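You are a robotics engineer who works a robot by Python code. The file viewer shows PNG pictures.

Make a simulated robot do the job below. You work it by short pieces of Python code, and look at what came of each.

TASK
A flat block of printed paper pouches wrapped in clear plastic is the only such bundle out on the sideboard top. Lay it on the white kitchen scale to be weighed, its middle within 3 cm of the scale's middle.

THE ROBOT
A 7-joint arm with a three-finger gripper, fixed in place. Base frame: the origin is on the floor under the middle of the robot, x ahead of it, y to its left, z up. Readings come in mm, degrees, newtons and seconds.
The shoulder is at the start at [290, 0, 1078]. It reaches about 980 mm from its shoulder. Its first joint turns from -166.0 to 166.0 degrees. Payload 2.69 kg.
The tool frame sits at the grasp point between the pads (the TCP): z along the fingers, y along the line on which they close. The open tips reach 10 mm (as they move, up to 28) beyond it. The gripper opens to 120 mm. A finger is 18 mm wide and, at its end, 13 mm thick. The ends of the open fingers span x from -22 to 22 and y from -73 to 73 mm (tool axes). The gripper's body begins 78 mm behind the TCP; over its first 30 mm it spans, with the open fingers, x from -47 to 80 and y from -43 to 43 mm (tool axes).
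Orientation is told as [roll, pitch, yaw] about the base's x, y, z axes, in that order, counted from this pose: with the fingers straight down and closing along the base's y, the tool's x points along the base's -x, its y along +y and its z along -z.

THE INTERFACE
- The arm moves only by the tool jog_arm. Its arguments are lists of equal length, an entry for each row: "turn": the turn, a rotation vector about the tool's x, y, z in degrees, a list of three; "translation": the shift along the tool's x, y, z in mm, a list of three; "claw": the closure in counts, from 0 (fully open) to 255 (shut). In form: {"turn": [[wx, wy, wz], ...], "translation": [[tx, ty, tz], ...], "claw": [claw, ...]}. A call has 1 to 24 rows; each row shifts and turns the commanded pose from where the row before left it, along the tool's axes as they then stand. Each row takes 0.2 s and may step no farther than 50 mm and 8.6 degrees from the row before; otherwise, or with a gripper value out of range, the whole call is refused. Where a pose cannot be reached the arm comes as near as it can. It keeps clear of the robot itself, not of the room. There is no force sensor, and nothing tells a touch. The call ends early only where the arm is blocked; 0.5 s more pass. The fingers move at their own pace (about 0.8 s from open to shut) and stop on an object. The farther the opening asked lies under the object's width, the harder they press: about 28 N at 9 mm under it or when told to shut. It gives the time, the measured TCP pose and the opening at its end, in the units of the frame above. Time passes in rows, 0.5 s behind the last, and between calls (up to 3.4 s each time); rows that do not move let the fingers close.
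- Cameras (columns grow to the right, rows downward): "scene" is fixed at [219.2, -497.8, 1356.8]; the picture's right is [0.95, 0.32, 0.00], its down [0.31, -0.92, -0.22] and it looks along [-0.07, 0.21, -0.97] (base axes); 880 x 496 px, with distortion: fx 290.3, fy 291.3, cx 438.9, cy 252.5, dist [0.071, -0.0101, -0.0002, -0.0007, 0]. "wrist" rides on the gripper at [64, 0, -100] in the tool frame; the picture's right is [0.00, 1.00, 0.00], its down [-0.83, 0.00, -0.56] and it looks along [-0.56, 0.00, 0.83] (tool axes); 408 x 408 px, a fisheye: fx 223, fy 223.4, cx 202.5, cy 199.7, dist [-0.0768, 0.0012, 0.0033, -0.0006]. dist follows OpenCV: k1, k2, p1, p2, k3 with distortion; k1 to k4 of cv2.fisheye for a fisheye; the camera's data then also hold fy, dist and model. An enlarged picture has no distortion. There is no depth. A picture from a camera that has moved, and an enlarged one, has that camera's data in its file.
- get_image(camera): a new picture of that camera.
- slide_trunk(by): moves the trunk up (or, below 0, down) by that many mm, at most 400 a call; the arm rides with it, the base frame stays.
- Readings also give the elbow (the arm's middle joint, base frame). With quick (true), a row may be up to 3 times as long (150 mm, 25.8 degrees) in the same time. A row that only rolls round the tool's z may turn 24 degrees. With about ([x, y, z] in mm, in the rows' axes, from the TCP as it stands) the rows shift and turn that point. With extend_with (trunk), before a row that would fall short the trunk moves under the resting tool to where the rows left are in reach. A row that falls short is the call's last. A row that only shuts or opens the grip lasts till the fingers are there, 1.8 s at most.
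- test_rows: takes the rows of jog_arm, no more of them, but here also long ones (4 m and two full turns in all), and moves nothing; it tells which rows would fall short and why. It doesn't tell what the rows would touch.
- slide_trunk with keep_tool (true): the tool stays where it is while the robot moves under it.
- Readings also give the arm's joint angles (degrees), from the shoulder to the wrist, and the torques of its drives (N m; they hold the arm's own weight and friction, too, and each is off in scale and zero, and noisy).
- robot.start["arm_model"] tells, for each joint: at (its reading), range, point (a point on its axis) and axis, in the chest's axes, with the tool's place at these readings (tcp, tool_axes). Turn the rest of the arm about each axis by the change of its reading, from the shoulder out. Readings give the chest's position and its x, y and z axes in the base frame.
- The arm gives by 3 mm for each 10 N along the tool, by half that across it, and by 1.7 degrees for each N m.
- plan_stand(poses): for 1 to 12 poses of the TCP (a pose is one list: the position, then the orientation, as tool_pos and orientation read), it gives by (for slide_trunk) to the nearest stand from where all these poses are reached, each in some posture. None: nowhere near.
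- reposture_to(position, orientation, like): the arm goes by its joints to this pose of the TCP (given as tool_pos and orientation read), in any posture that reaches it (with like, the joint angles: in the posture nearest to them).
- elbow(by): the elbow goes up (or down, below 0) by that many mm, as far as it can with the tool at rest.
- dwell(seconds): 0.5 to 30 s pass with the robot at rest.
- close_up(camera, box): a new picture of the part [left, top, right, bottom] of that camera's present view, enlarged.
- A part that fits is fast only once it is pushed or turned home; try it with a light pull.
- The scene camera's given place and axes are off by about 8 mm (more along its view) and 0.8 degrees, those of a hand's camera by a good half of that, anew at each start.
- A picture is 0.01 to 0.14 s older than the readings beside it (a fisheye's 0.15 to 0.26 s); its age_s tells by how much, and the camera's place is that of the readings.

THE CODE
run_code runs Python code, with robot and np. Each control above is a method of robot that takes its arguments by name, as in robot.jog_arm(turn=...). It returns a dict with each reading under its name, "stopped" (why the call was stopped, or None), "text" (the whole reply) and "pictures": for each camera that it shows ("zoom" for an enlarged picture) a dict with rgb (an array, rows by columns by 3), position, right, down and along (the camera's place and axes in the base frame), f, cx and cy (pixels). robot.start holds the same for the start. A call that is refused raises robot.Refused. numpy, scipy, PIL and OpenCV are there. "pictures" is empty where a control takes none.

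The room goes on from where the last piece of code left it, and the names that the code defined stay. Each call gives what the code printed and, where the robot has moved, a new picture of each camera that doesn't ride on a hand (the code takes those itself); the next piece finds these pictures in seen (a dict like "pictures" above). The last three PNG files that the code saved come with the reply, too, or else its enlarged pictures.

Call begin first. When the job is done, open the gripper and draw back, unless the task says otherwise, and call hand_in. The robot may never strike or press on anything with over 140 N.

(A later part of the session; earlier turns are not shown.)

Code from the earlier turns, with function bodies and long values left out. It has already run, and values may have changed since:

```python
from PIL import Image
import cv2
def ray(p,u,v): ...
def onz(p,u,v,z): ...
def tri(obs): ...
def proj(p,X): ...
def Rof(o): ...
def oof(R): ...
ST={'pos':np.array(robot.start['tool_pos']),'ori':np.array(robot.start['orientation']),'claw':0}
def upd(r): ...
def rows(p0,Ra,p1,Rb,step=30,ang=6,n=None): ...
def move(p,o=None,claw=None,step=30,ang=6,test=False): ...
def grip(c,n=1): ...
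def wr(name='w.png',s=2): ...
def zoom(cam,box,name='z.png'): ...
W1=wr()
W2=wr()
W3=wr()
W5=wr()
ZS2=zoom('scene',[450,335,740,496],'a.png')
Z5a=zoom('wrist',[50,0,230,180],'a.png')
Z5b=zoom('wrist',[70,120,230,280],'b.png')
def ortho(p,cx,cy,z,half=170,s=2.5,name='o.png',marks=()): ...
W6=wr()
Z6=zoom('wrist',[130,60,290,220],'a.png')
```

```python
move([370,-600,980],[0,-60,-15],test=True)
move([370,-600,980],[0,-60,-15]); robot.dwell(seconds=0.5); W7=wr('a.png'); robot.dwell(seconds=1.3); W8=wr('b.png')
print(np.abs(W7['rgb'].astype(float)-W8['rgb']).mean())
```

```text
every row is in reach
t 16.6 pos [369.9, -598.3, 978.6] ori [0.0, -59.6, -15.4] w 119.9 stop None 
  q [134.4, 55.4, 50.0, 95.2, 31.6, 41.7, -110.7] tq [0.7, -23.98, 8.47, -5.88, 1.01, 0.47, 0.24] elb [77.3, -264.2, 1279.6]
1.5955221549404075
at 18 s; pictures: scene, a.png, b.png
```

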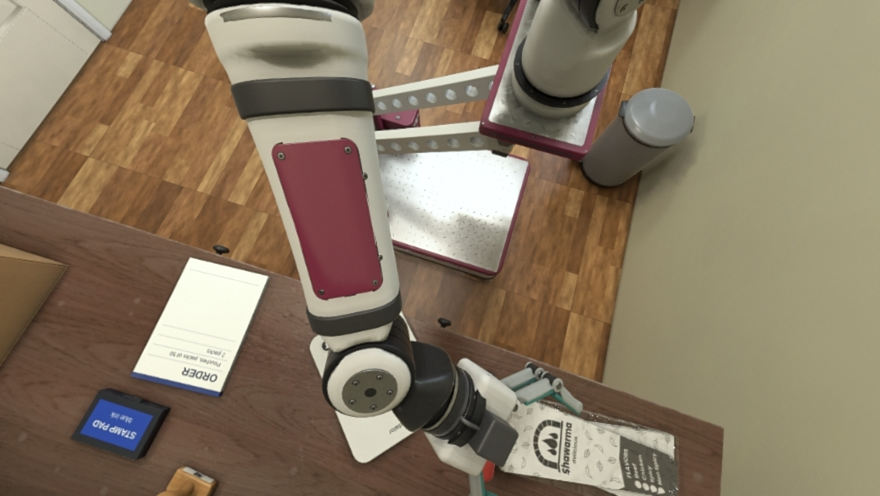

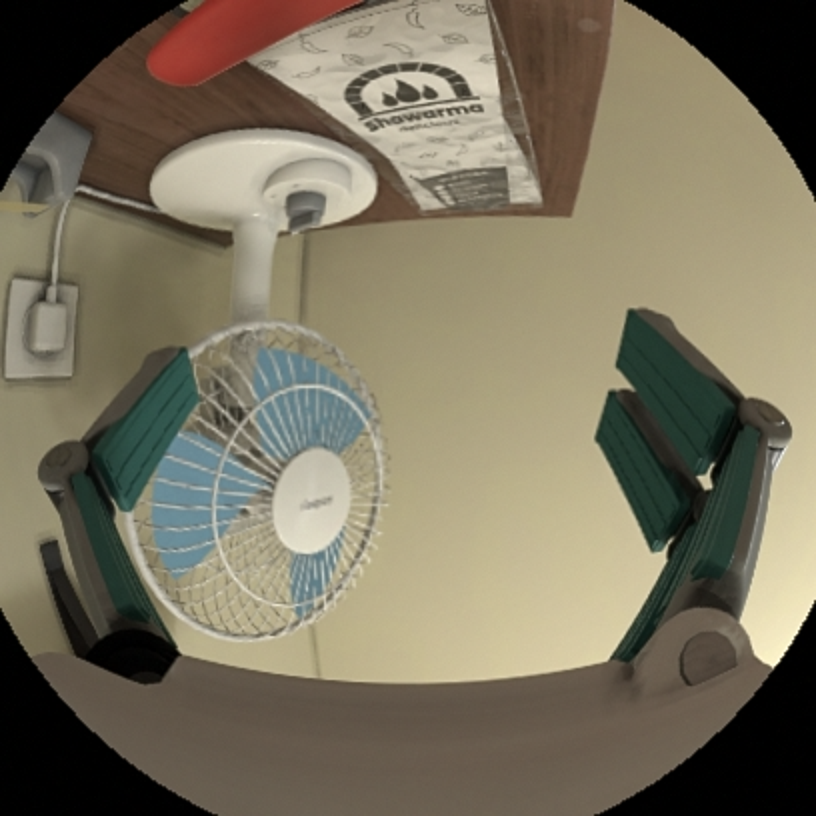

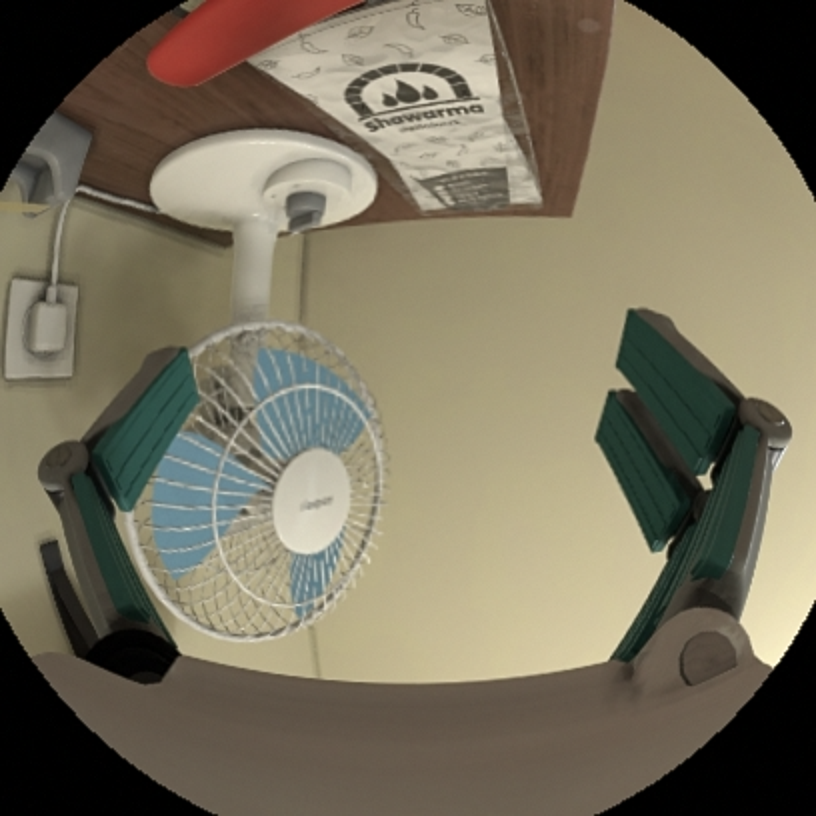

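```python
print('hub bottom',tri([(W8,160,223.5),(W6,127,317),(W1,18,316)]))
print('hub bottom',tri([(W8,160,223.5),(W1,18,316)]))
print('rim bottom',tri([(W8,132,161),(W6,90,246),(W2,225,304)]))
for u,v in [(388,480),(380,415),(370,560),(312,500),(128,510),(255,640)]:
    o,d=ray(W8,u/2,v/2)
    print((u,v),[(o+d*(x-o[0])/d[0]).round() for x in (470,520,570,620,670)])
print(W8['position'])
```

```text
hub bottom (array([ 529.7, -707.7, 1029.6]), [6.1, 1.4, 6.4])
hub bottom (array([ 527. , -705.2, 1030.2]), [6.1, 6.1])
rim bottom (array([ 566.7, -780.6,  932.4]), [6.1, 5.7, 0.6])
(388, 480) [array([ 470., -634., 1030.]), array([ 520., -650., 1042.]), array([ 570., -665., 1055.]), array([ 620., -681., 1068.]), array([ 670., -696., 1081.])]
(380, 415) [array([ 470., -638.,  996.]), array([ 520., -655., 1001.]), array([ 570., -672., 1006.]), array([ 620., -688., 1011.]), array([ 670., -705., 1016.])]
(370, 560) [array([ 470., -645., 1077.]), array([ 520., -663., 1101.]), array([ 570., -681., 1125.]), array([ 620., -699., 1149.]), array([ 670., -717., 1173.])]
(312, 500) [array([ 470., -679., 1045.]), array([ 520., -705., 1062.]), array([ 570., -731., 1078.]), array([ 620., -757., 1095.]), array([ 670., -783., 1111.])]
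(128, 510) [array([ 470., -856., 1081.]), array([ 520., -923., 1106.]), array([ 570., -990., 1131.]), array([  620., -1057.,  1156.]), array([  670., -1124.,  1181.])]
(255, 640) [array([ 470., -735., 1161.]), array([ 520., -774., 1205.]), array([ 570., -813., 1248.]), array([ 620., -852., 1292.]), array([ 670., -892., 1335.])]
[ 254.9 -567.3  974.2]
at 18 s; pictures: none, as the robot has not moved
```

```python
move([420,-580,930],[0,0,5],step=25,ang=5)
move([490,-600,885],[0,0,5],step=20)
move([507,-616,865],[0,0,5],step=10); upd(robot.dwell(seconds=0.8))
W9=wr(); Z9=zoom('wrist',[70,70,340,280],'a.png'); ortho(W9,510,-610,826,name='c.png');
```

```text
t 21.5 pos [421.0, -581.5, 930.8] ori [-0.3, -0.2, 5.2] w 119.9 stop None 
  q [85.7, 42.6, 12.9, 84.7, -10.6, 53.4, -75.0] tq [0.82, -25.66, 0.79, -7.6, 0.13, -0.04, 0.24] elb [318.6, -292.3, 1342.0]
t 22.8 pos [488.8, -598.6, 883.4] ori [0.3, 0.1, 5.2] w 119.9 stop None 
  q [78.3, 51.3, 11.8, 75.6, -11.3, 54.4, -69.4] tq [0.9, -28.13, 0.01, -7.73, -0.22, -0.11, 0.32] elb [364.1, -322.2, 1294.3]
t 23.9 pos [507.2, -616.1, 864.8] ori [-0.1, -0.1, 4.8] w 119.9 stop None 
  q [76.7, 55.8, 11.3, 69.7, -11.3, 55.4, -68.4] tq [0.65, -28.87, 0.02, -7.71, -0.08, 0.0, 0.31] elb [376.7, -332.5, 1269.2]
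t 24.7 pos [507.0, -616.1, 865.2] ori [-0.2, -0.1, 4.8] w 119.9 stop None 
  q [76.7, 55.7, 11.4, 69.8, -11.3, 55.3, -68.5] tq [0.84, -28.75, 0.39, -8.54, 0.07, -0.02, 0.27] elb [376.7, -332.5, 1269.2]
at 25 s; pictures: scene, w.png, a.png, c.png
```

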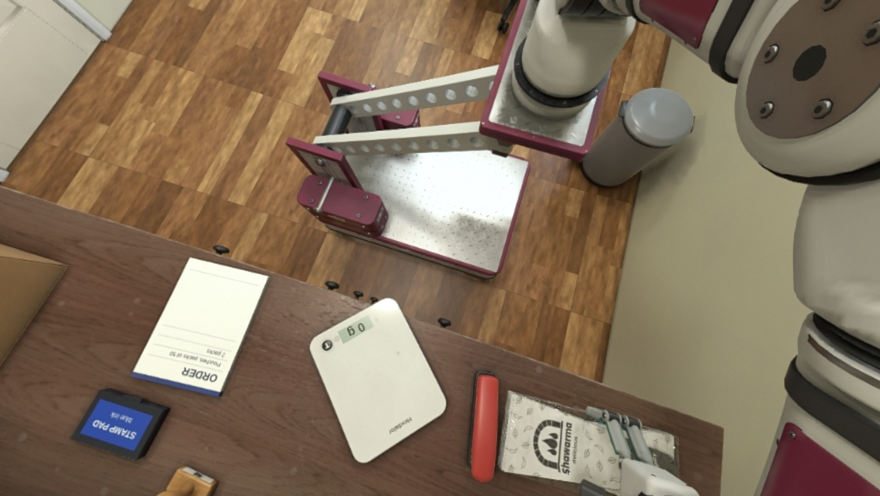

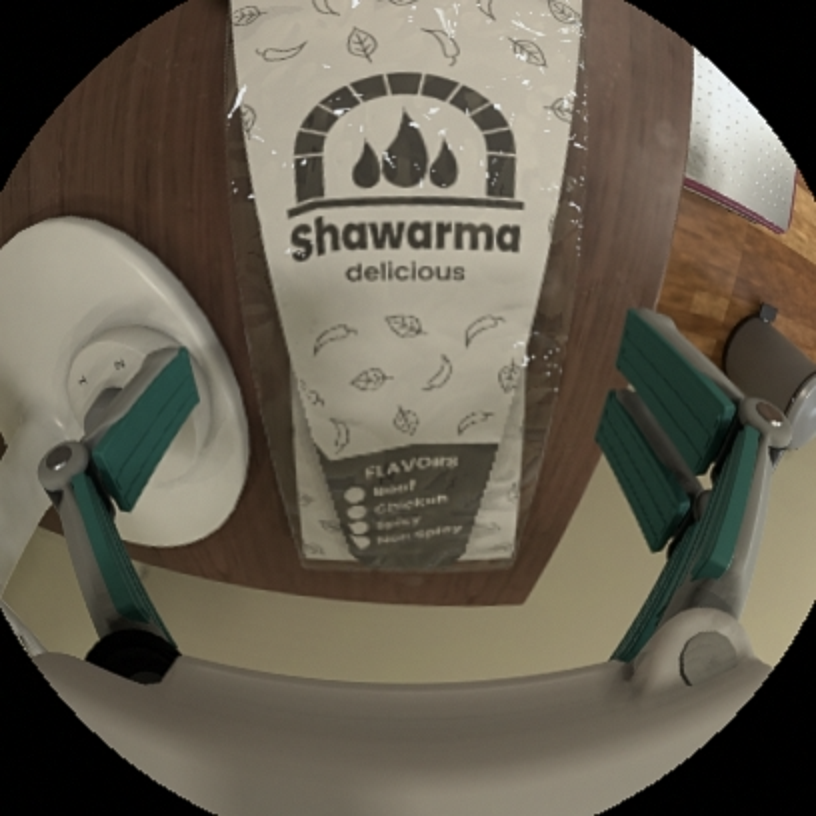

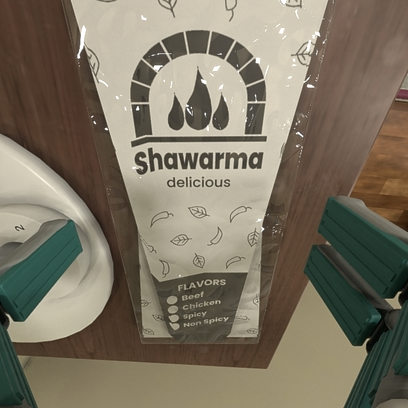

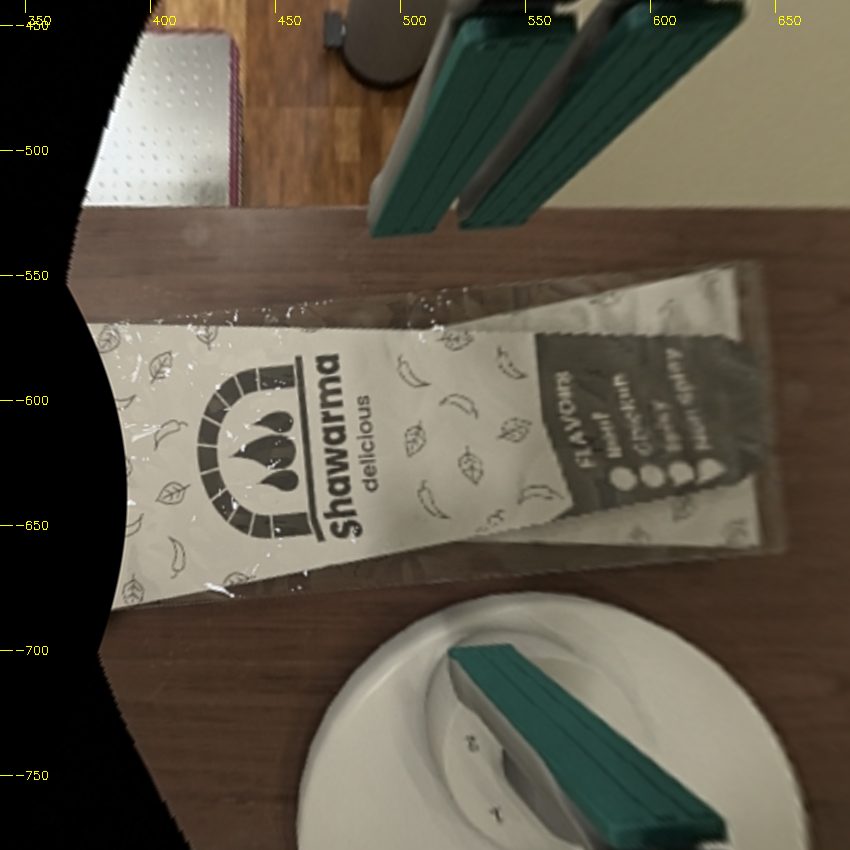

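```python
def intool(P): return (Rof(ST['ori']).T@(P-ST['pos'])).round(1)
zt=ST['pos'][2]-10
for u,v in [(186,348),(199,400),(629,310),(616,366),(609,391),(596,438)]: print('tip',intool(onz(W9,u/2,v/2,zt)))
for u,v in [(229,200),(240,340),(262,430),(300,565),(584,150),(560,350),(543,450),(515,568)]: print('edge',intool(onz(W9,u/2,v/2,826)))
print('beef',tri([(W9,177,247),(Z6,160,336)]),tri([(W9,177,247),(W8,219,91.5)]))
print('leaf',tri([(W9,180.5,21.5),(Z6,132,167)]))
move([507.5,-615.5,843],[0,0,5],step=8); upd(robot.dwell(seconds=0.8))
W10=wr(); Z10a=zoom('wrist',[70,140,160,230],'a.png'); Z10b=zoom('wrist',[255,140,345,230],'b.png')
print({k:Z10a[k] for k in('f','cx','cy')},{k:Z10b[k] for k in('f','cx','cy')})
```

```text
tip [  8.9 -65.8  10.2]
tip [-10.1 -66.   10.2]
tip [22.2 66.1  9.7]
tip [ 3.3 66.   9.8]
tip [-5.9 65.8  9.8]
tip [-24.9  66.2   9.8]
edge [ 48.8 -56.7  39.3]
edge [ -3.4 -59.3  39.4]
edge [-44.6 -57.8  39.5]
edge [-140.8  -57.3   39.6]
edge [67.1 57.9 38.9]
edge [-7.  57.7 39. ]
edge [-54.5  59.7  39.1]
edge [-143.2   63.5   39.2]
beef (array([ 593.2, -631.1,  821.9]), [0.4, 0.4]) (array([ 607.2, -633. ,  808.4]), [0.6, 0.6])
leaf (array([ 408.4, -637. ,  824. ]), [0.4, 0.4])
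t 25.8 pos [508.4, -614.4, 843.5] ori [-0.1, -0.1, 5.1] w 119.9 stop None 
  q [76.5, 57.4, 11.1, 70.1, -11.6, 53.4, -68.6] tq [0.0, -29.17, -0.02, -7.92, 0.04, -0.06, 0.3] elb [378.5, -337.9, 1261.2]
t 26.6 pos [508.3, -614.4, 843.6] ori [-0.1, -0.1, 5.1] w 119.9 stop None 
  q [76.5, 57.4, 11.1, 70.1, -11.6, 53.4, -68.7] tq [0.25, -29.1, 0.9, -7.62, -0.04, -0.09, 0.29] elb [378.5, -337.9, 1261.2]
{'f': 761.9, 'cx': 555.3, 'cy': 267.2} {'f': 717.1, 'cx': -173.4, 'cy': 265.5}
at 27 s; pictures: scene, w.png, a.png, b.png
```

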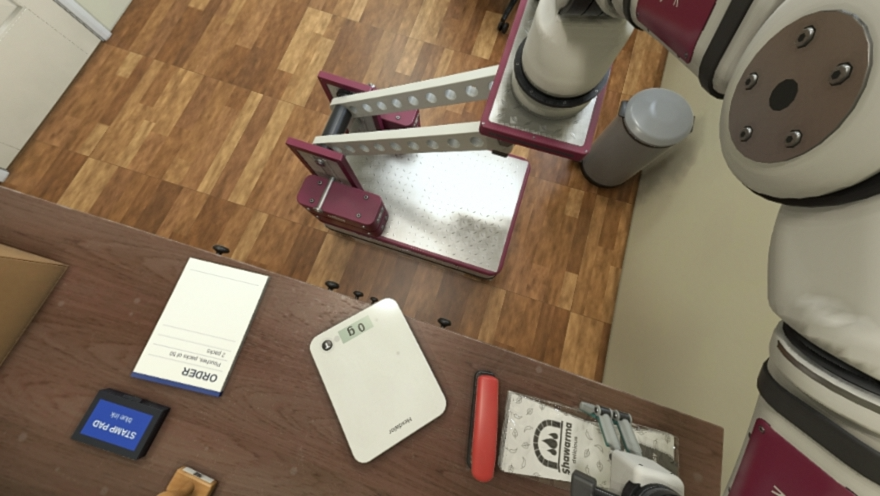

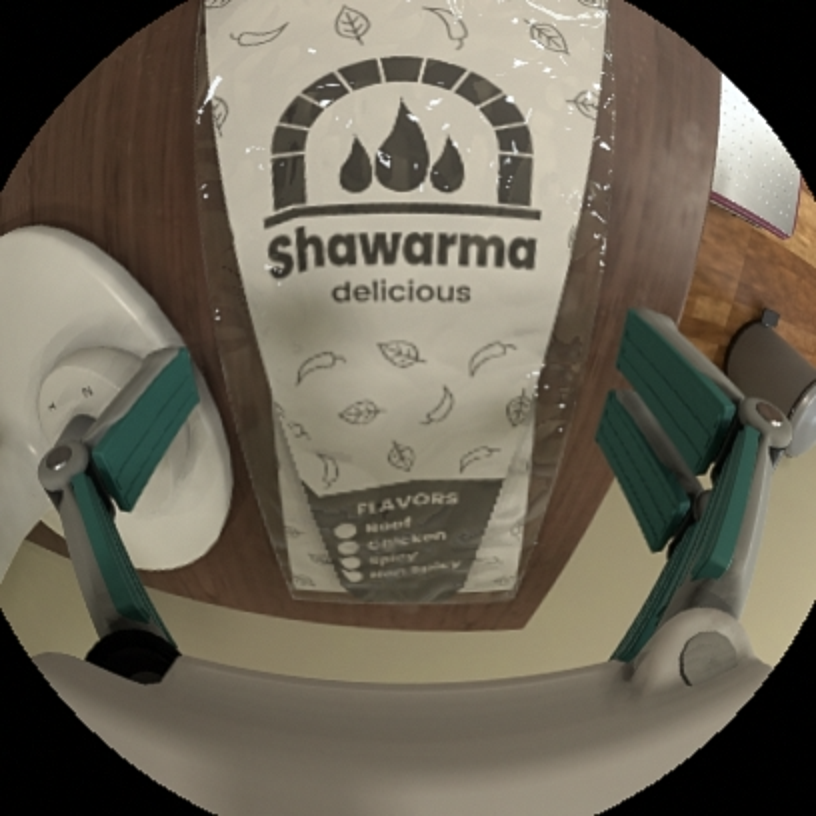

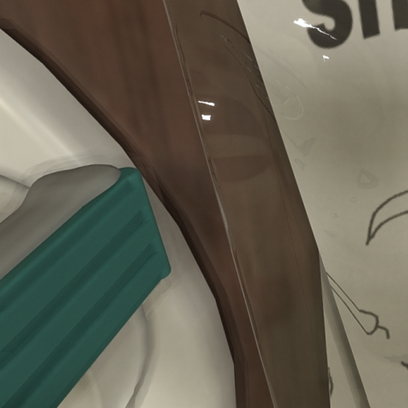

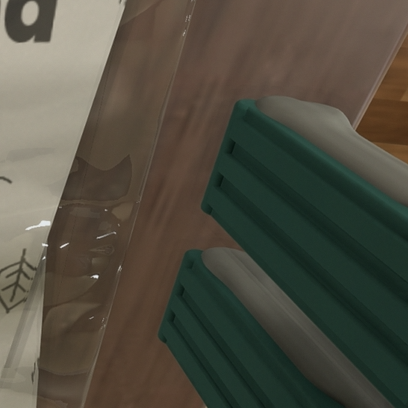

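```python
def toolplane(p,u,v,ax,val):
    o,d=ray(p,u,v); R=Rof(ST['ori']); o=R.T@(o-ST['pos']); d=R.T@d
    return (o+d*(val-o[ax])/d[ax]).round(1)
print('left pad far edge',[toolplane(W10,u/2,v/2,0,-9) for u,v in [(199,400),(132,508)]])
print('left pad near edge',[toolplane(W10,u/2,v/2,0,9) for u,v in [(184,349),(92,445)]])
print('right pad near edge',[toolplane(W10,u/2,v/2,0,22) for u,v in [(629,310),(733,402)]])
print('right pad far edge',[toolplane(W10,u/2,v/2,0,-22) for u,v in [(596,438),(652,550)]])
for zz in (824,826):
  print(zz,'L',[intool(onz(Z10a,u,v,zz)) for u,v in [(165,0),(205,150),(228,232),(270,400)]])
  print(zz,'R',[intool(onz(Z10b,u,v,zz)) for u,v in [(194,0),(160,135),(120,272),(85,400)]])
# height of the top from feature matches between the two hover pictures
g9=cv2.cvtColor(W9['rgb'],cv2.COLOR_RGB2GRAY); g10=cv2.cvtColor(W10['rgb'],cv2.COLOR_RGB2GRAY)
best=[]
for zz in np.arange(815,836,1.):
    a=ortho(W9,470,-618,zz,half=42,s=2,name='t.jpg')[30:,45:].mean(2); b=ortho(W10,470,-618,zz,half=42,s=2,name='t.jpg')[30:,45:].mean(2)
    res=cv2.matchTemplate(a.astype('f4'),b[6:-6,6:-6].astype('f4'),cv2.TM_CCOEFF_NORMED)
    print(zz,round(float(res.max()),4),np.unravel_index(res.argmax(),res.shape))
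```

```text
left pad far edge [array([ -9. , -67.3,  10.5]), array([ -9. , -69.4, -38.6])]
left pad near edge [array([  9. , -69.1,  12.1]), array([  9. , -75.9, -35.9])]
right pad near edge [array([22. , 67.9, 14.2]), array([ 22. ,  74.6, -35.6])]
right pad far edge [array([-22. ,  64.1,   7.8]), array([-22. ,  65.9, -41.1])]
824 L [array([ 34.1, -59.8,  19.6]), array([  9.1, -60. ,  19.7]), array([ -7.2, -59.9,  19.7]), array([-49. , -60.7,  19.8])]
824 R [array([36.9, 58.4, 19.4]), array([13.7, 59.1, 19.5]), array([-15.8,  58.9,  19.5]), array([-51.3,  59.2,  19.6])]
826 L [array([ 34.6, -58.8,  17.6]), array([ 10.1, -59. ,  17.7]), array([ -6. , -58.9,  17.7]), array([-47.1, -59.7,  17.8])]
826 R [array([37.4, 57.4, 17.4]), array([14.6, 58.1, 17.5]), array([-14.5,  57.9,  17.5]), array([-49.4,  58.2,  17.6])]
815.0 0.9341 (np.int64(4), np.int64(7))
816.0 0.9341 (np.int64(4), np.int64(7))
817.0 0.9344 (np.int64(4), np.int64(8))
818.0 0.9386 (np.int64(4), np.int64(8))
819.0 0.9427 (np.int64(4), np.int64(8))
820.0 0.9467 (np.int64(4), np.int64(8))
821.0 0.9507 (np.int64(4), np.int64(8))
822.0 0.9541 (np.int64(4), np.int64(8))
823.0 0.9574 (np.int64(4), np.int64(8))
824.0 0.9595 (np.int64(4), np.int64(8))
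825.0 0.9615 (np.int64(4), np.int64(8))
826.0 0.963 (np.int64(4), np.int64(8))
827.0 0.9635 (np.int64(4), np.int64(8))
828.0 0.9633 (np.int64(4), np.int64(8))
829.0 0.9625 (np.int64(4), np.int64(8))
830.0 0.9604 (np.int64(4), np.int64(8))
831.0 0.9581 (np.int64(4), np.int64(8))
832.0 0.9547 (np.int64(4), np.int64(8))
833.0 0.9504 (np.int64(4), np.int64(8))
834.0 0.9464 (np.int64(5), np.int64(8))
835.0 0.9424 (np.int64(5), np.int64(8))
at 27 s; pictures: none, as the robot has not moved
```

```python
from scipy.optimize import least_squares
obs=[(W10,[(30,226),(100,252),(160,314),(215,405),(233,490),(200,560)]),(W9,[(65,216),(140,245),(205,315),(240,390),(249,450),(220,528)]),
(W6,[(91,320),(160,267),(250,280),(305,315),(319,350),(290,392)]),(W8,[(150,187),(190,143),(260,129),(340,143),(378,185)]),(W2,[(350,495),(400,458),(450,452),(510,460),(546,492)]),(W3,[(30,257),(85,290),(122,355)])]
def res(x): 
    return [np.linalg.norm(onz(p,u/2,v/2,x[3])[:2]-x[:2])-x[2] for p,L in obs for u,v in L]
s=least_squares(res,[570,-790,100,808]); print(s.x.round(1),np.round(s.fun,1))
for zz in (800,805,810,815):
    print(zz,[intool(onz(Z10a,u,v,zz)) for u,v in [(60,80),(130,160),(200,280),(235,370)]])
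print([toolplane(Z10a,u,v,2,10) for u,v in [(136,168),(170,274)]],[toolplane(Z10b,u,v,2,10) for u,v in [(240,100),(202,208),(188,251),(159,337)]])
print('table spot',tri([(W6,290.5,102),(W8,294,12.5),(ZS2,283,119)]))
print('table corner',tri([(W10,262,314),(W6,248.5,202),(W3,184.5,260.5),(W2,345,159)]))
print(robot.start['arm_model'].keys())
```

```text
[ 571.4 -793.3  111.5  805.8] [-0.2 -1.9 -3.4 -3.5 -4.   3.2 -1.1 -1.5 -1.3 -2.2 -3.1  1.6 -3.   4.8
  7.7  4.4 -1.8 11.  -4.7  4.   7.7  7.  -0.6 -0.1  2.2 -0.3 -5.7 -1.6
 -2.7 -4.5 -6.5]
800 [array([ 12.6, -96.4,  43.7]), array([ -4.5, -88. ,  43.8]), array([-34.7, -81.2,  43.8]), array([-61.9, -79.5,  43.8])]
805 [array([ 14.4, -93. ,  38.7]), array([ -2.1, -85. ,  38.8]), array([-31.2, -78.4,  38.8]), array([-57.5, -76.7,  38.8])]
810 [array([ 16.2, -89.7,  33.7]), array([  0.4, -81.9,  33.7]), array([-27.7, -75.6,  33.8]), array([-53. , -74. ,  33.8])]
815 [array([ 18.1, -86.3,  28.7]), array([  2.8, -78.8,  28.7]), array([-24.2, -72.8,  28.8]), array([-48.6, -71.2,  28.8])]
[array([ 10.5, -66.9,  10. ]), array([ -9.9, -67.1,  10. ])] [array([23.9, 65.5, 10. ]), array([ 4.2, 65.3, 10. ]), array([-4.7, 65.4, 10. ]), array([-24.8,  65.4,  10. ])]
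table spot (array([ 412.1, -519.6,  801.7]), [1.0, 1.9, 2.7])
table corner (array([ 723.6, -508. ,  803.2]), [2.8, 2.4, 2.3, 1.7])
dict_keys(['at', 'range', 'point', 'axis', 'slides', 'tcp', 'tool_axes'])
at 27 s; pictures: none, as the robot has not moved
```

```python
move([496.4,-616.0,843],[0,0,5.1],step=6)
move([496.4,-616.0,832],[0,0,5.1],step=4); upd(robot.dwell(seconds=0.6))
W11=wr(); Z11a=zoom('wrist',[70,140,160,230],'a.png'); Z11b=zoom('wrist',[255,140,345,230],'b.png')
```

```text
t 27.5 pos [494.9, -617.6, 841.9] ori [-0.1, -0.1, 5.1] w 119.9 stop None 
  q [77.7, 57.3, 11.1, 70.6, -11.6, 53.1, -69.7] tq [0.13, -28.55, 0.42, -7.88, 0.02, 0.03, 0.3] elb [371.6, -341.7, 1257.0]
t 28.5 pos [496.6, -617.0, 831.8] ori [0.6, 0.1, 5.1] w 119.9 stop None 
  q [77.4, 58.4, 11.0, 70.0, -11.7, 53.0, -69.6] tq [0.63, -29.66, 0.52, -7.76, 0.04, -0.05, 0.38] elb [374.3, -343.5, 1252.3]
t 29.1 pos [497.0, -616.8, 831.6] ori [0.6, 0.1, 5.1] w 119.9 stop None 
  q [77.3, 58.4, 11.0, 70.1, -11.7, 53.0, -69.5] tq [0.89, -29.17, 1.21, -7.53, 0.04, -0.02, 0.28] elb [374.3, -343.5, 1252.3]
at 29 s; pictures: scene, w.png, a.png, b.png
```

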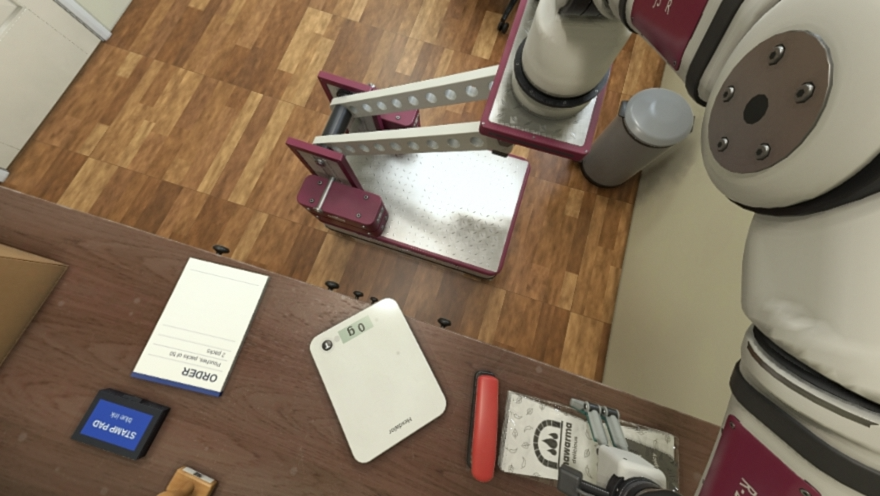

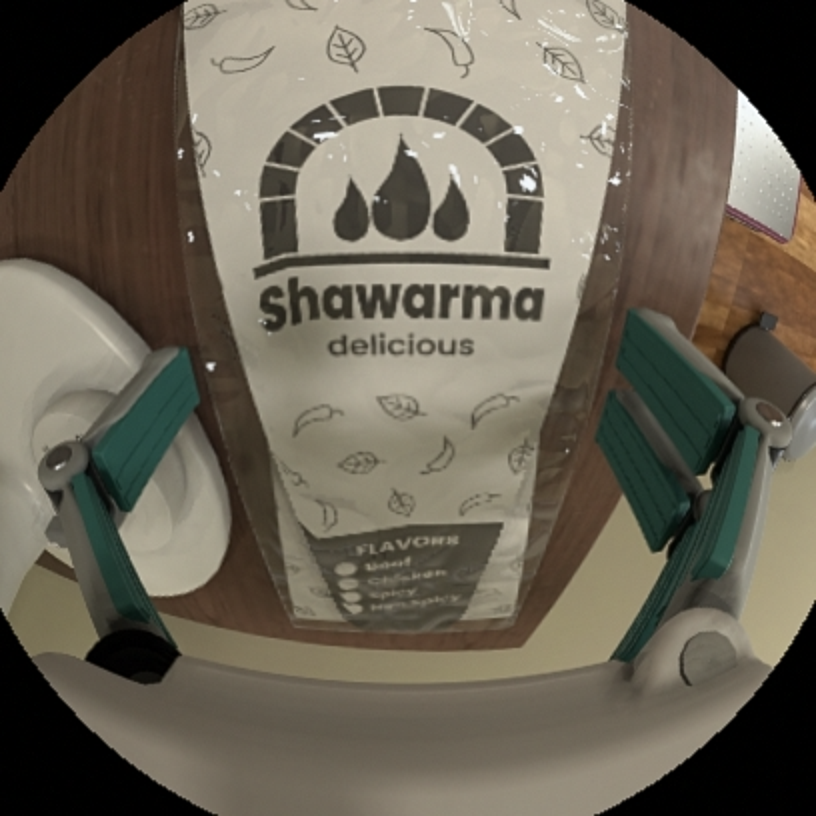

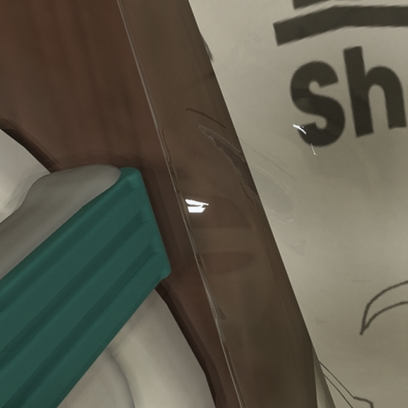

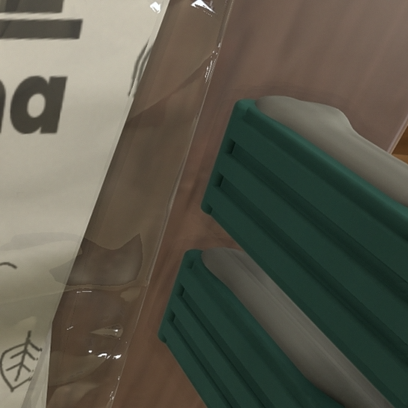

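```python
def jog(t,n=1,w=(0,0,0),c=None):
    c=ST['claw'] if c is None else c; ST['claw']=c
    return upd(robot.jog_arm(turn=[[a/n for a in w]]*n,translation=[[a/n for a in t]]*n,claw=[c]*n))
jog([0,0,13],4); upd(robot.dwell(seconds=0.5))
W12=wr(); Z12a=zoom('wrist',[50,130,160,240],'a.png'); Z12b=zoom('wrist',[255,130,365,240],'b.png')
```

```text
t 30.4 pos [497.6, -616.1, 820.1] ori [0.6, 0.1, 5.1] w 119.9 stop None 
  q [77.2, 59.5, 10.8, 70.1, -11.8, 51.9, -69.4] tq [0.86, -29.82, 0.69, -7.17, 0.03, -0.03, 0.32] elb [372.1, -346.6, 1244.3]
t 30.9 pos [497.6, -616.0, 820.2] ori [0.6, 0.1, 5.1] w 119.9 stop None 
  q [77.2, 59.5, 10.8, 70.1, -11.8, 51.9, -69.4] tq [0.47, -29.23, 0.16, -8.13, 0.0, 0.04, 0.28] elb [376.6, -347.8, 1245.9]
at 31 s; pictures: scene, w.png, a.png, b.png
```

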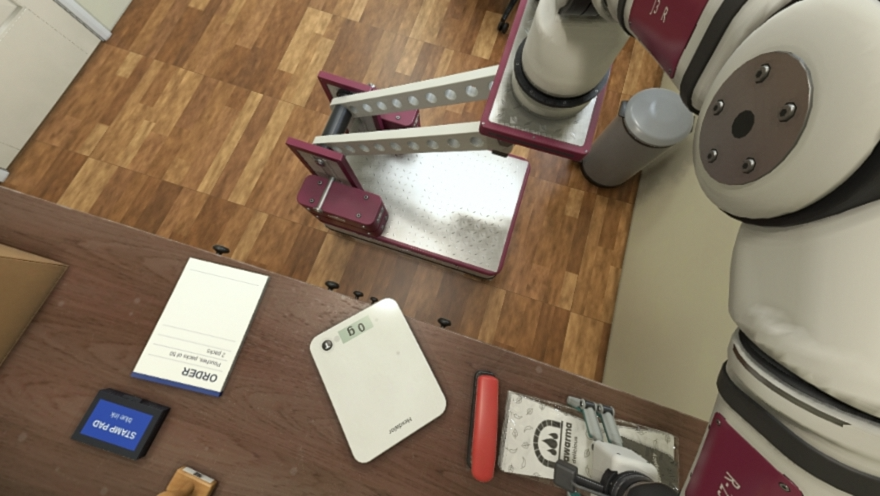

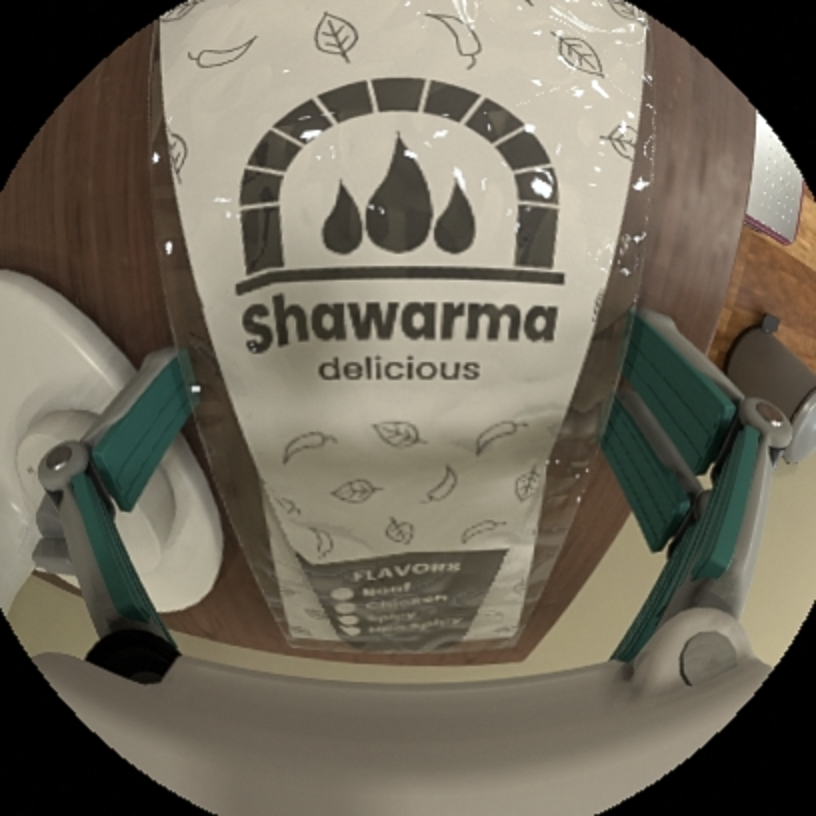

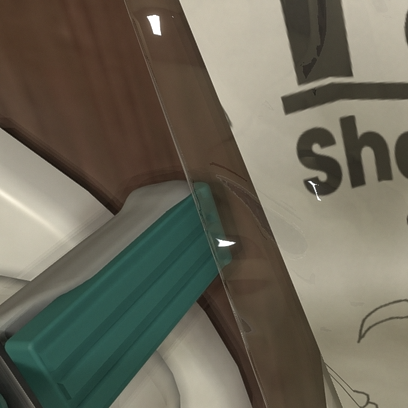

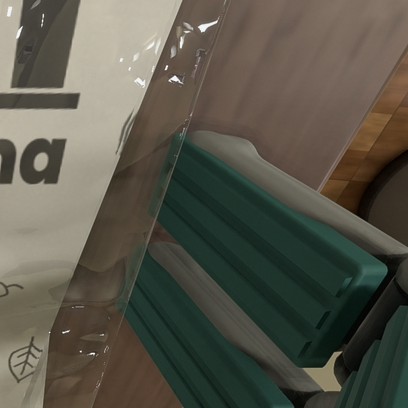

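```python
grip(20,3); grip(45,4)
W13=wr(); Z13a=zoom('wrist',[50,130,160,240],'a.png'); Z13b=zoom('wrist',[255,130,365,240],'b.png')
```

```text
t 31.9 pos [498.0, -616.0, 820.5] ori [0.6, 0.1, 5.1] w 111.9 stop None 
  q [77.1, 59.5, 10.8, 70.1, -11.8, 51.9, -69.4] tq [0.7, -28.75, 1.02, -7.38, 0.0, 0.11, 0.3] elb [379.9, -345.3, 1244.5]
t 33.1 pos [497.7, -616.9, 820.7] ori [0.5, 0.2, 5.2] w 111.9 stop None 
  q [77.2, 59.5, 10.8, 70.0, -11.8, 52.0, -69.5] tq [1.46, -26.86, 0.14, -7.36, -0.02, 0.01, 0.49] elb [374.7, -345.9, 1242.1]
at 33 s; pictures: scene, w.png, a.png, b.png
```

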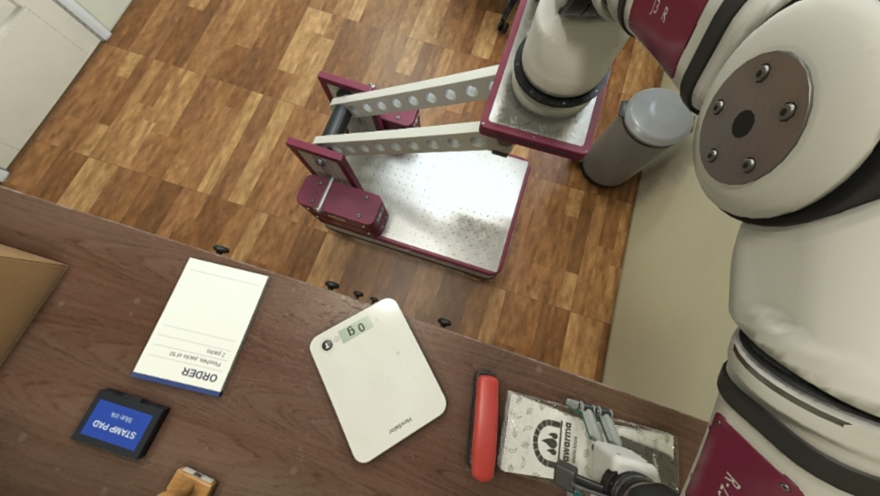

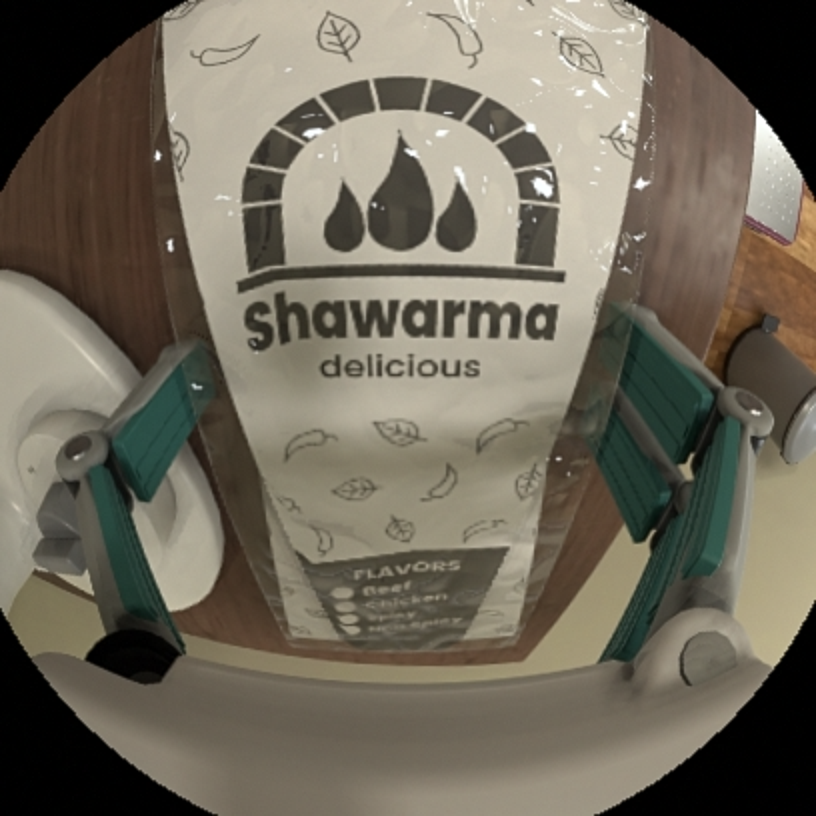

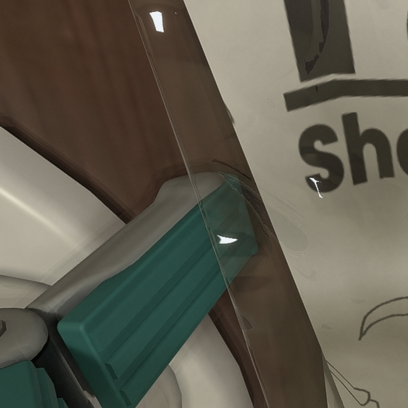

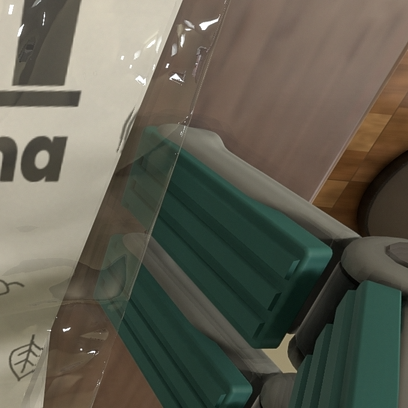

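```python
print([toolplane(Z13a,u,v,1,-58) for u,v in [(232,175),(258,250)]],[toolplane(Z13b,u,v,1,58) for u,v in [(148,128),(122,200)]])
grip(60,2)
jog([-1,5,-20],5); upd(robot.dwell(seconds=0.6))
W14=wr(); ZS3=zoom('scene',[450,335,740,496],'a.png')
```

```text
[array([ 12.4, -58. ,   9.7]), array([ -7.5, -58. ,  11.1])] [array([27.6, 58. ,  2.7]), array([10.4, 58. ,  4.3])]
t 33.7 pos [497.7, -617.0, 820.7] ori [0.5, 0.1, 5.1] w 111.9 stop None 
  q [77.2, 59.5, 10.8, 70.0, -11.8, 51.9, -69.4] tq [1.37, -26.27, 0.69, -7.57, 0.02, 0.17, 0.13] elb [374.7, -345.9, 1242.1]
t 35.1 pos [497.6, -609.6, 841.1] ori [0.5, 0.2, 5.2] w 111.9 stop None 
  q [77.1, 57.0, 10.9, 71.5, -11.5, 53.0, -69.2] tq [0.16, -29.71, 1.14, -8.9, 0.08, 0.06, 0.31] elb [375.5, -337.9, 1261.2]
t 35.7 pos [497.7, -609.7, 840.9] ori [0.5, 0.2, 5.2] w 111.9 stop None 
  q [77.1, 57.1, 10.9, 71.4, -11.5, 53.0, -69.2] tq [1.24, -29.94, 0.79, -8.83, 0.02, -0.01, 0.3] elb [375.5, -337.9, 1261.2]
at 36 s; pictures: scene, w.png, a.png
```

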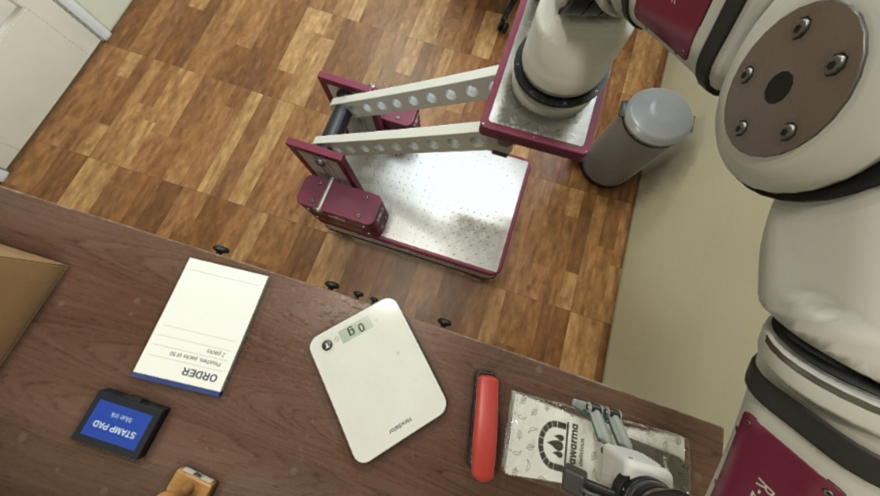

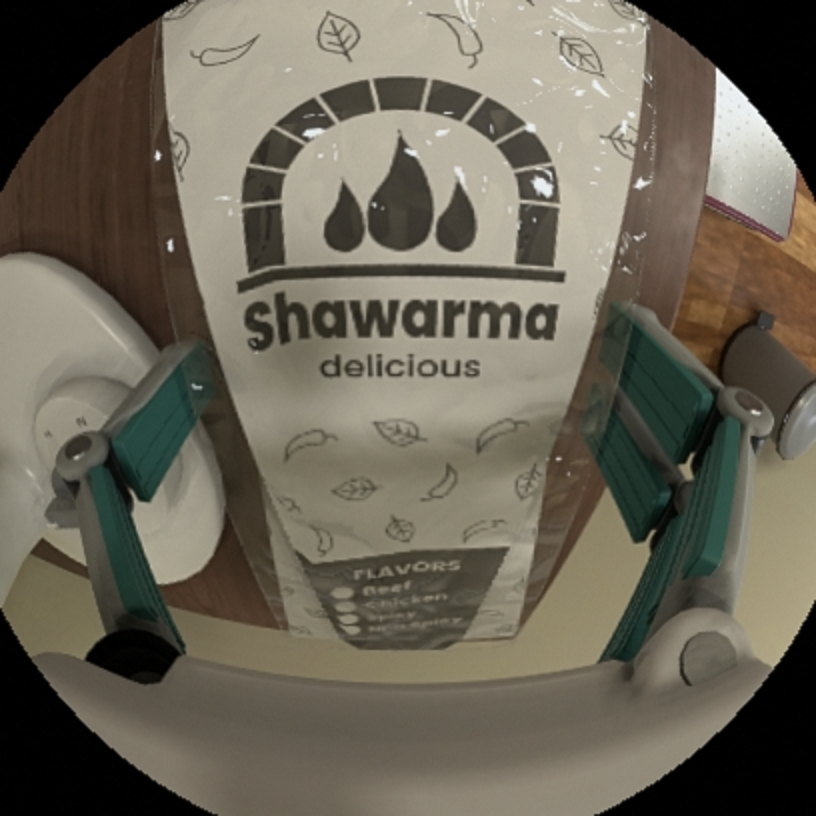

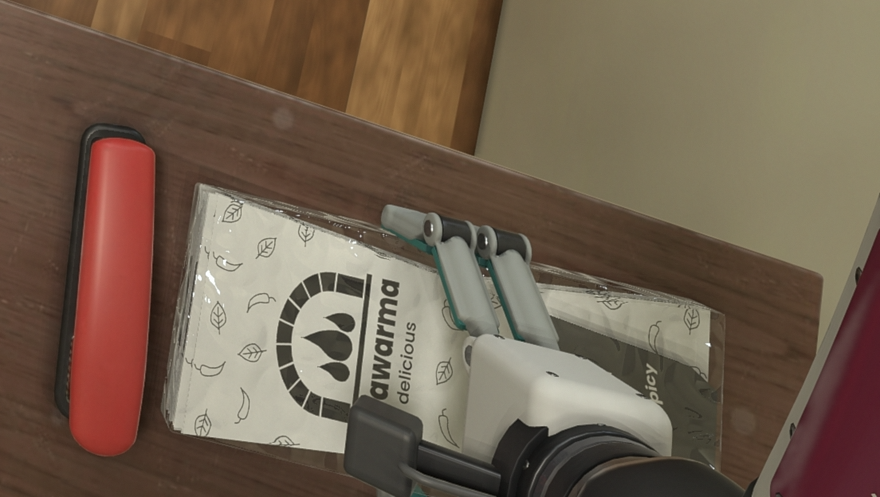

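```python
move([497,-585,915],[0,0,5.2],step=12)
ZSc=zoom('scene',[290,285,470,475],'a.png'); print({k:ZSc[k] for k in('f','cx','cy')})
S1=robot.get_image(camera='scene')['pictures']['scene']
ortho(S1,146,-618,818,name='c.png'); W15=wr()
```

```text
t 37.5 pos [497.6, -586.0, 915.1] ori [0.1, -0.3, 5.1] w 111.9 stop None 
  q [78.4, 47.3, 13.1, 77.9, -11.2, 56.0, -68.4] tq [0.75, -27.95, 1.66, -9.17, 0.16, -0.1, 0.32] elb [362.5, -308.4, 1316.7]
{'f': 792.5, 'cx': 596.9, 'cy': -87.0}
at 37 s; pictures: scene, a.png, c.png, w.png
```

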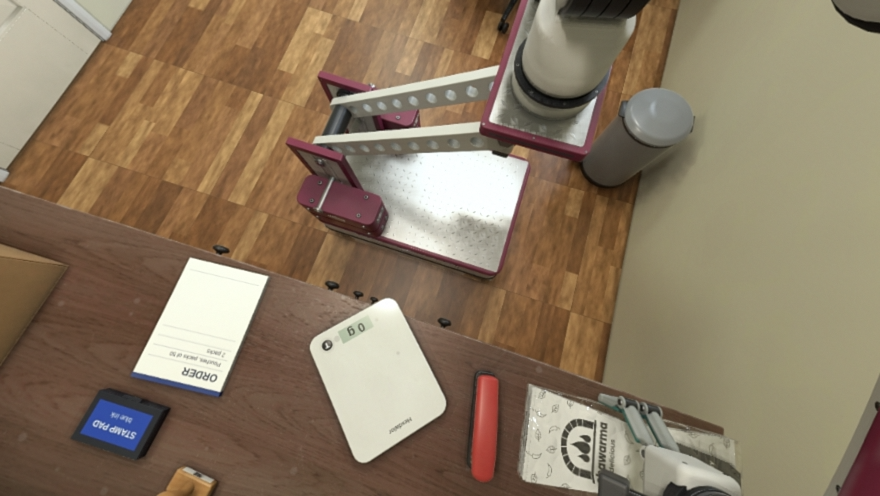

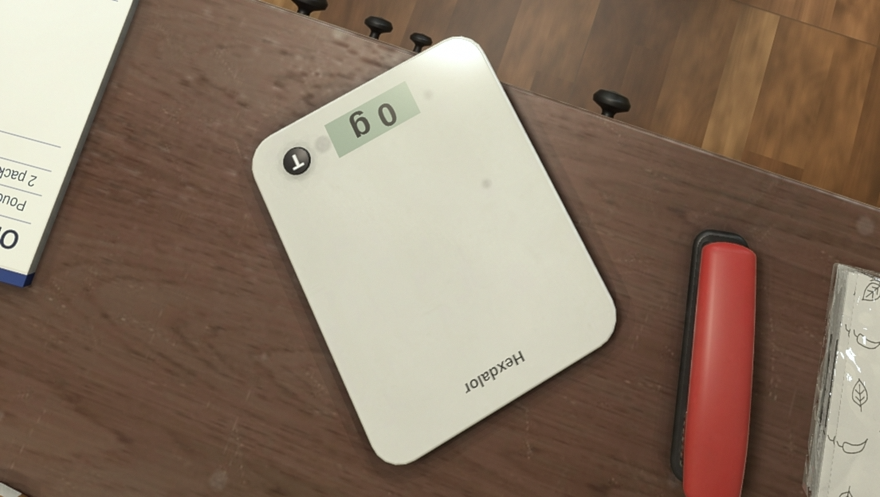

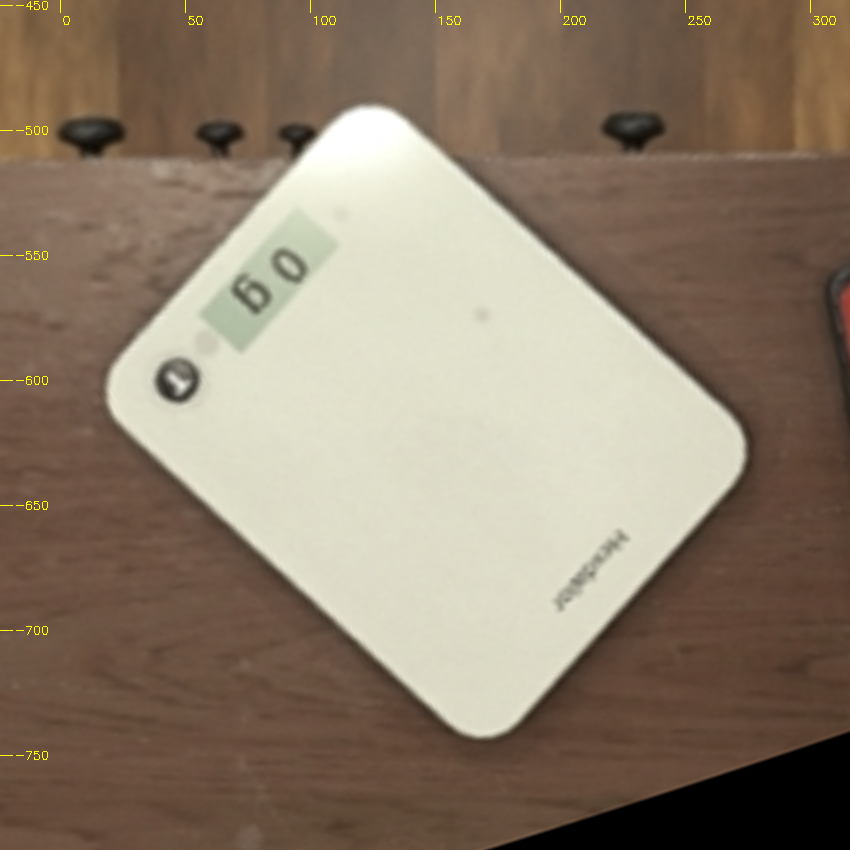

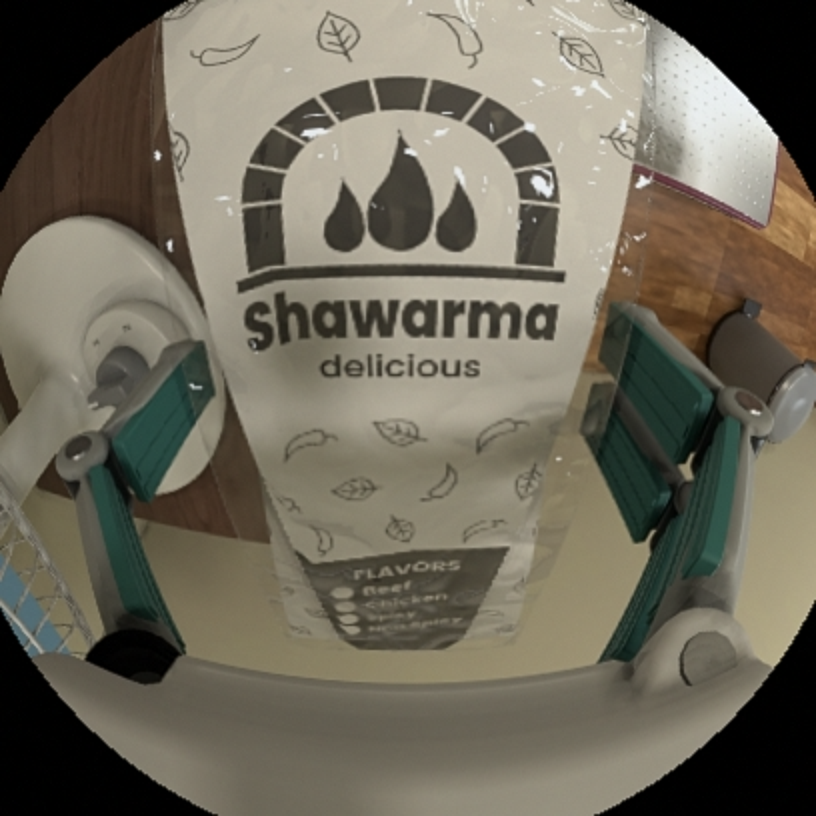

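```python
print([onz(Z5a,u,v,827).round(1) for u,v in [(137,49),(368,26)]],[onz(Z5b,u,v,827).round(1) for u,v in [(146,340),(368,333)]])
move([137.4,-626.5,915],[0,0,47.5],test=True)
move([330,-595,915],[0,0,15],step=20,ang=4)
move([137.4,-626.5,905],[0,0,47.5],step=18,ang=3); upd(robot.dwell(seconds=0.6))
W16=wr(); ortho(W16,146,-618,818,name='c.png');
```

```text
[array([ 376.7, -682.5,  827. ]), array([ 366.9, -570.8,  827. ])] [array([ 649.6, -661. ,  827. ]), array([ 639.5, -545.4,  827. ])]
every row is in reach
t 40.1 pos [329.7, -594.6, 915.2] ori [0.0, 0.3, 14.7] w 111.9 stop None 
  q [95.3, 44.0, 14.4, 84.9, -12.9, 52.6, -91.7] tq [0.5, -26.87, 1.29, -8.31, 0.05, -0.05, 0.23] elb [272.2, -298.6, 1332.8]
t 42.8 pos [137.8, -626.5, 905.7] ori [-0.2, 0.1, 47.6] w 111.9 stop None 
  q [116.0, 52.8, 22.5, 71.6, -20.5, 59.3, -138.8] tq [0.72, -29.31, 2.11, -9.05, -0.19, -0.2, 0.43] elb [154.7, -308.0, 1286.5]
t 43.4 pos [137.6, -626.5, 905.7] ori [-0.2, 0.1, 47.5] w 111.9 stop None 
  q [116.0, 52.8, 22.5, 71.6, -20.5, 59.3, -138.7] tq [0.92, -29.2, 2.48, -9.16, -0.03, -0.06, 0.38] elb [154.7, -307.1, 1289.7]
at 43 s; pictures: scene, w.png, c.png
```

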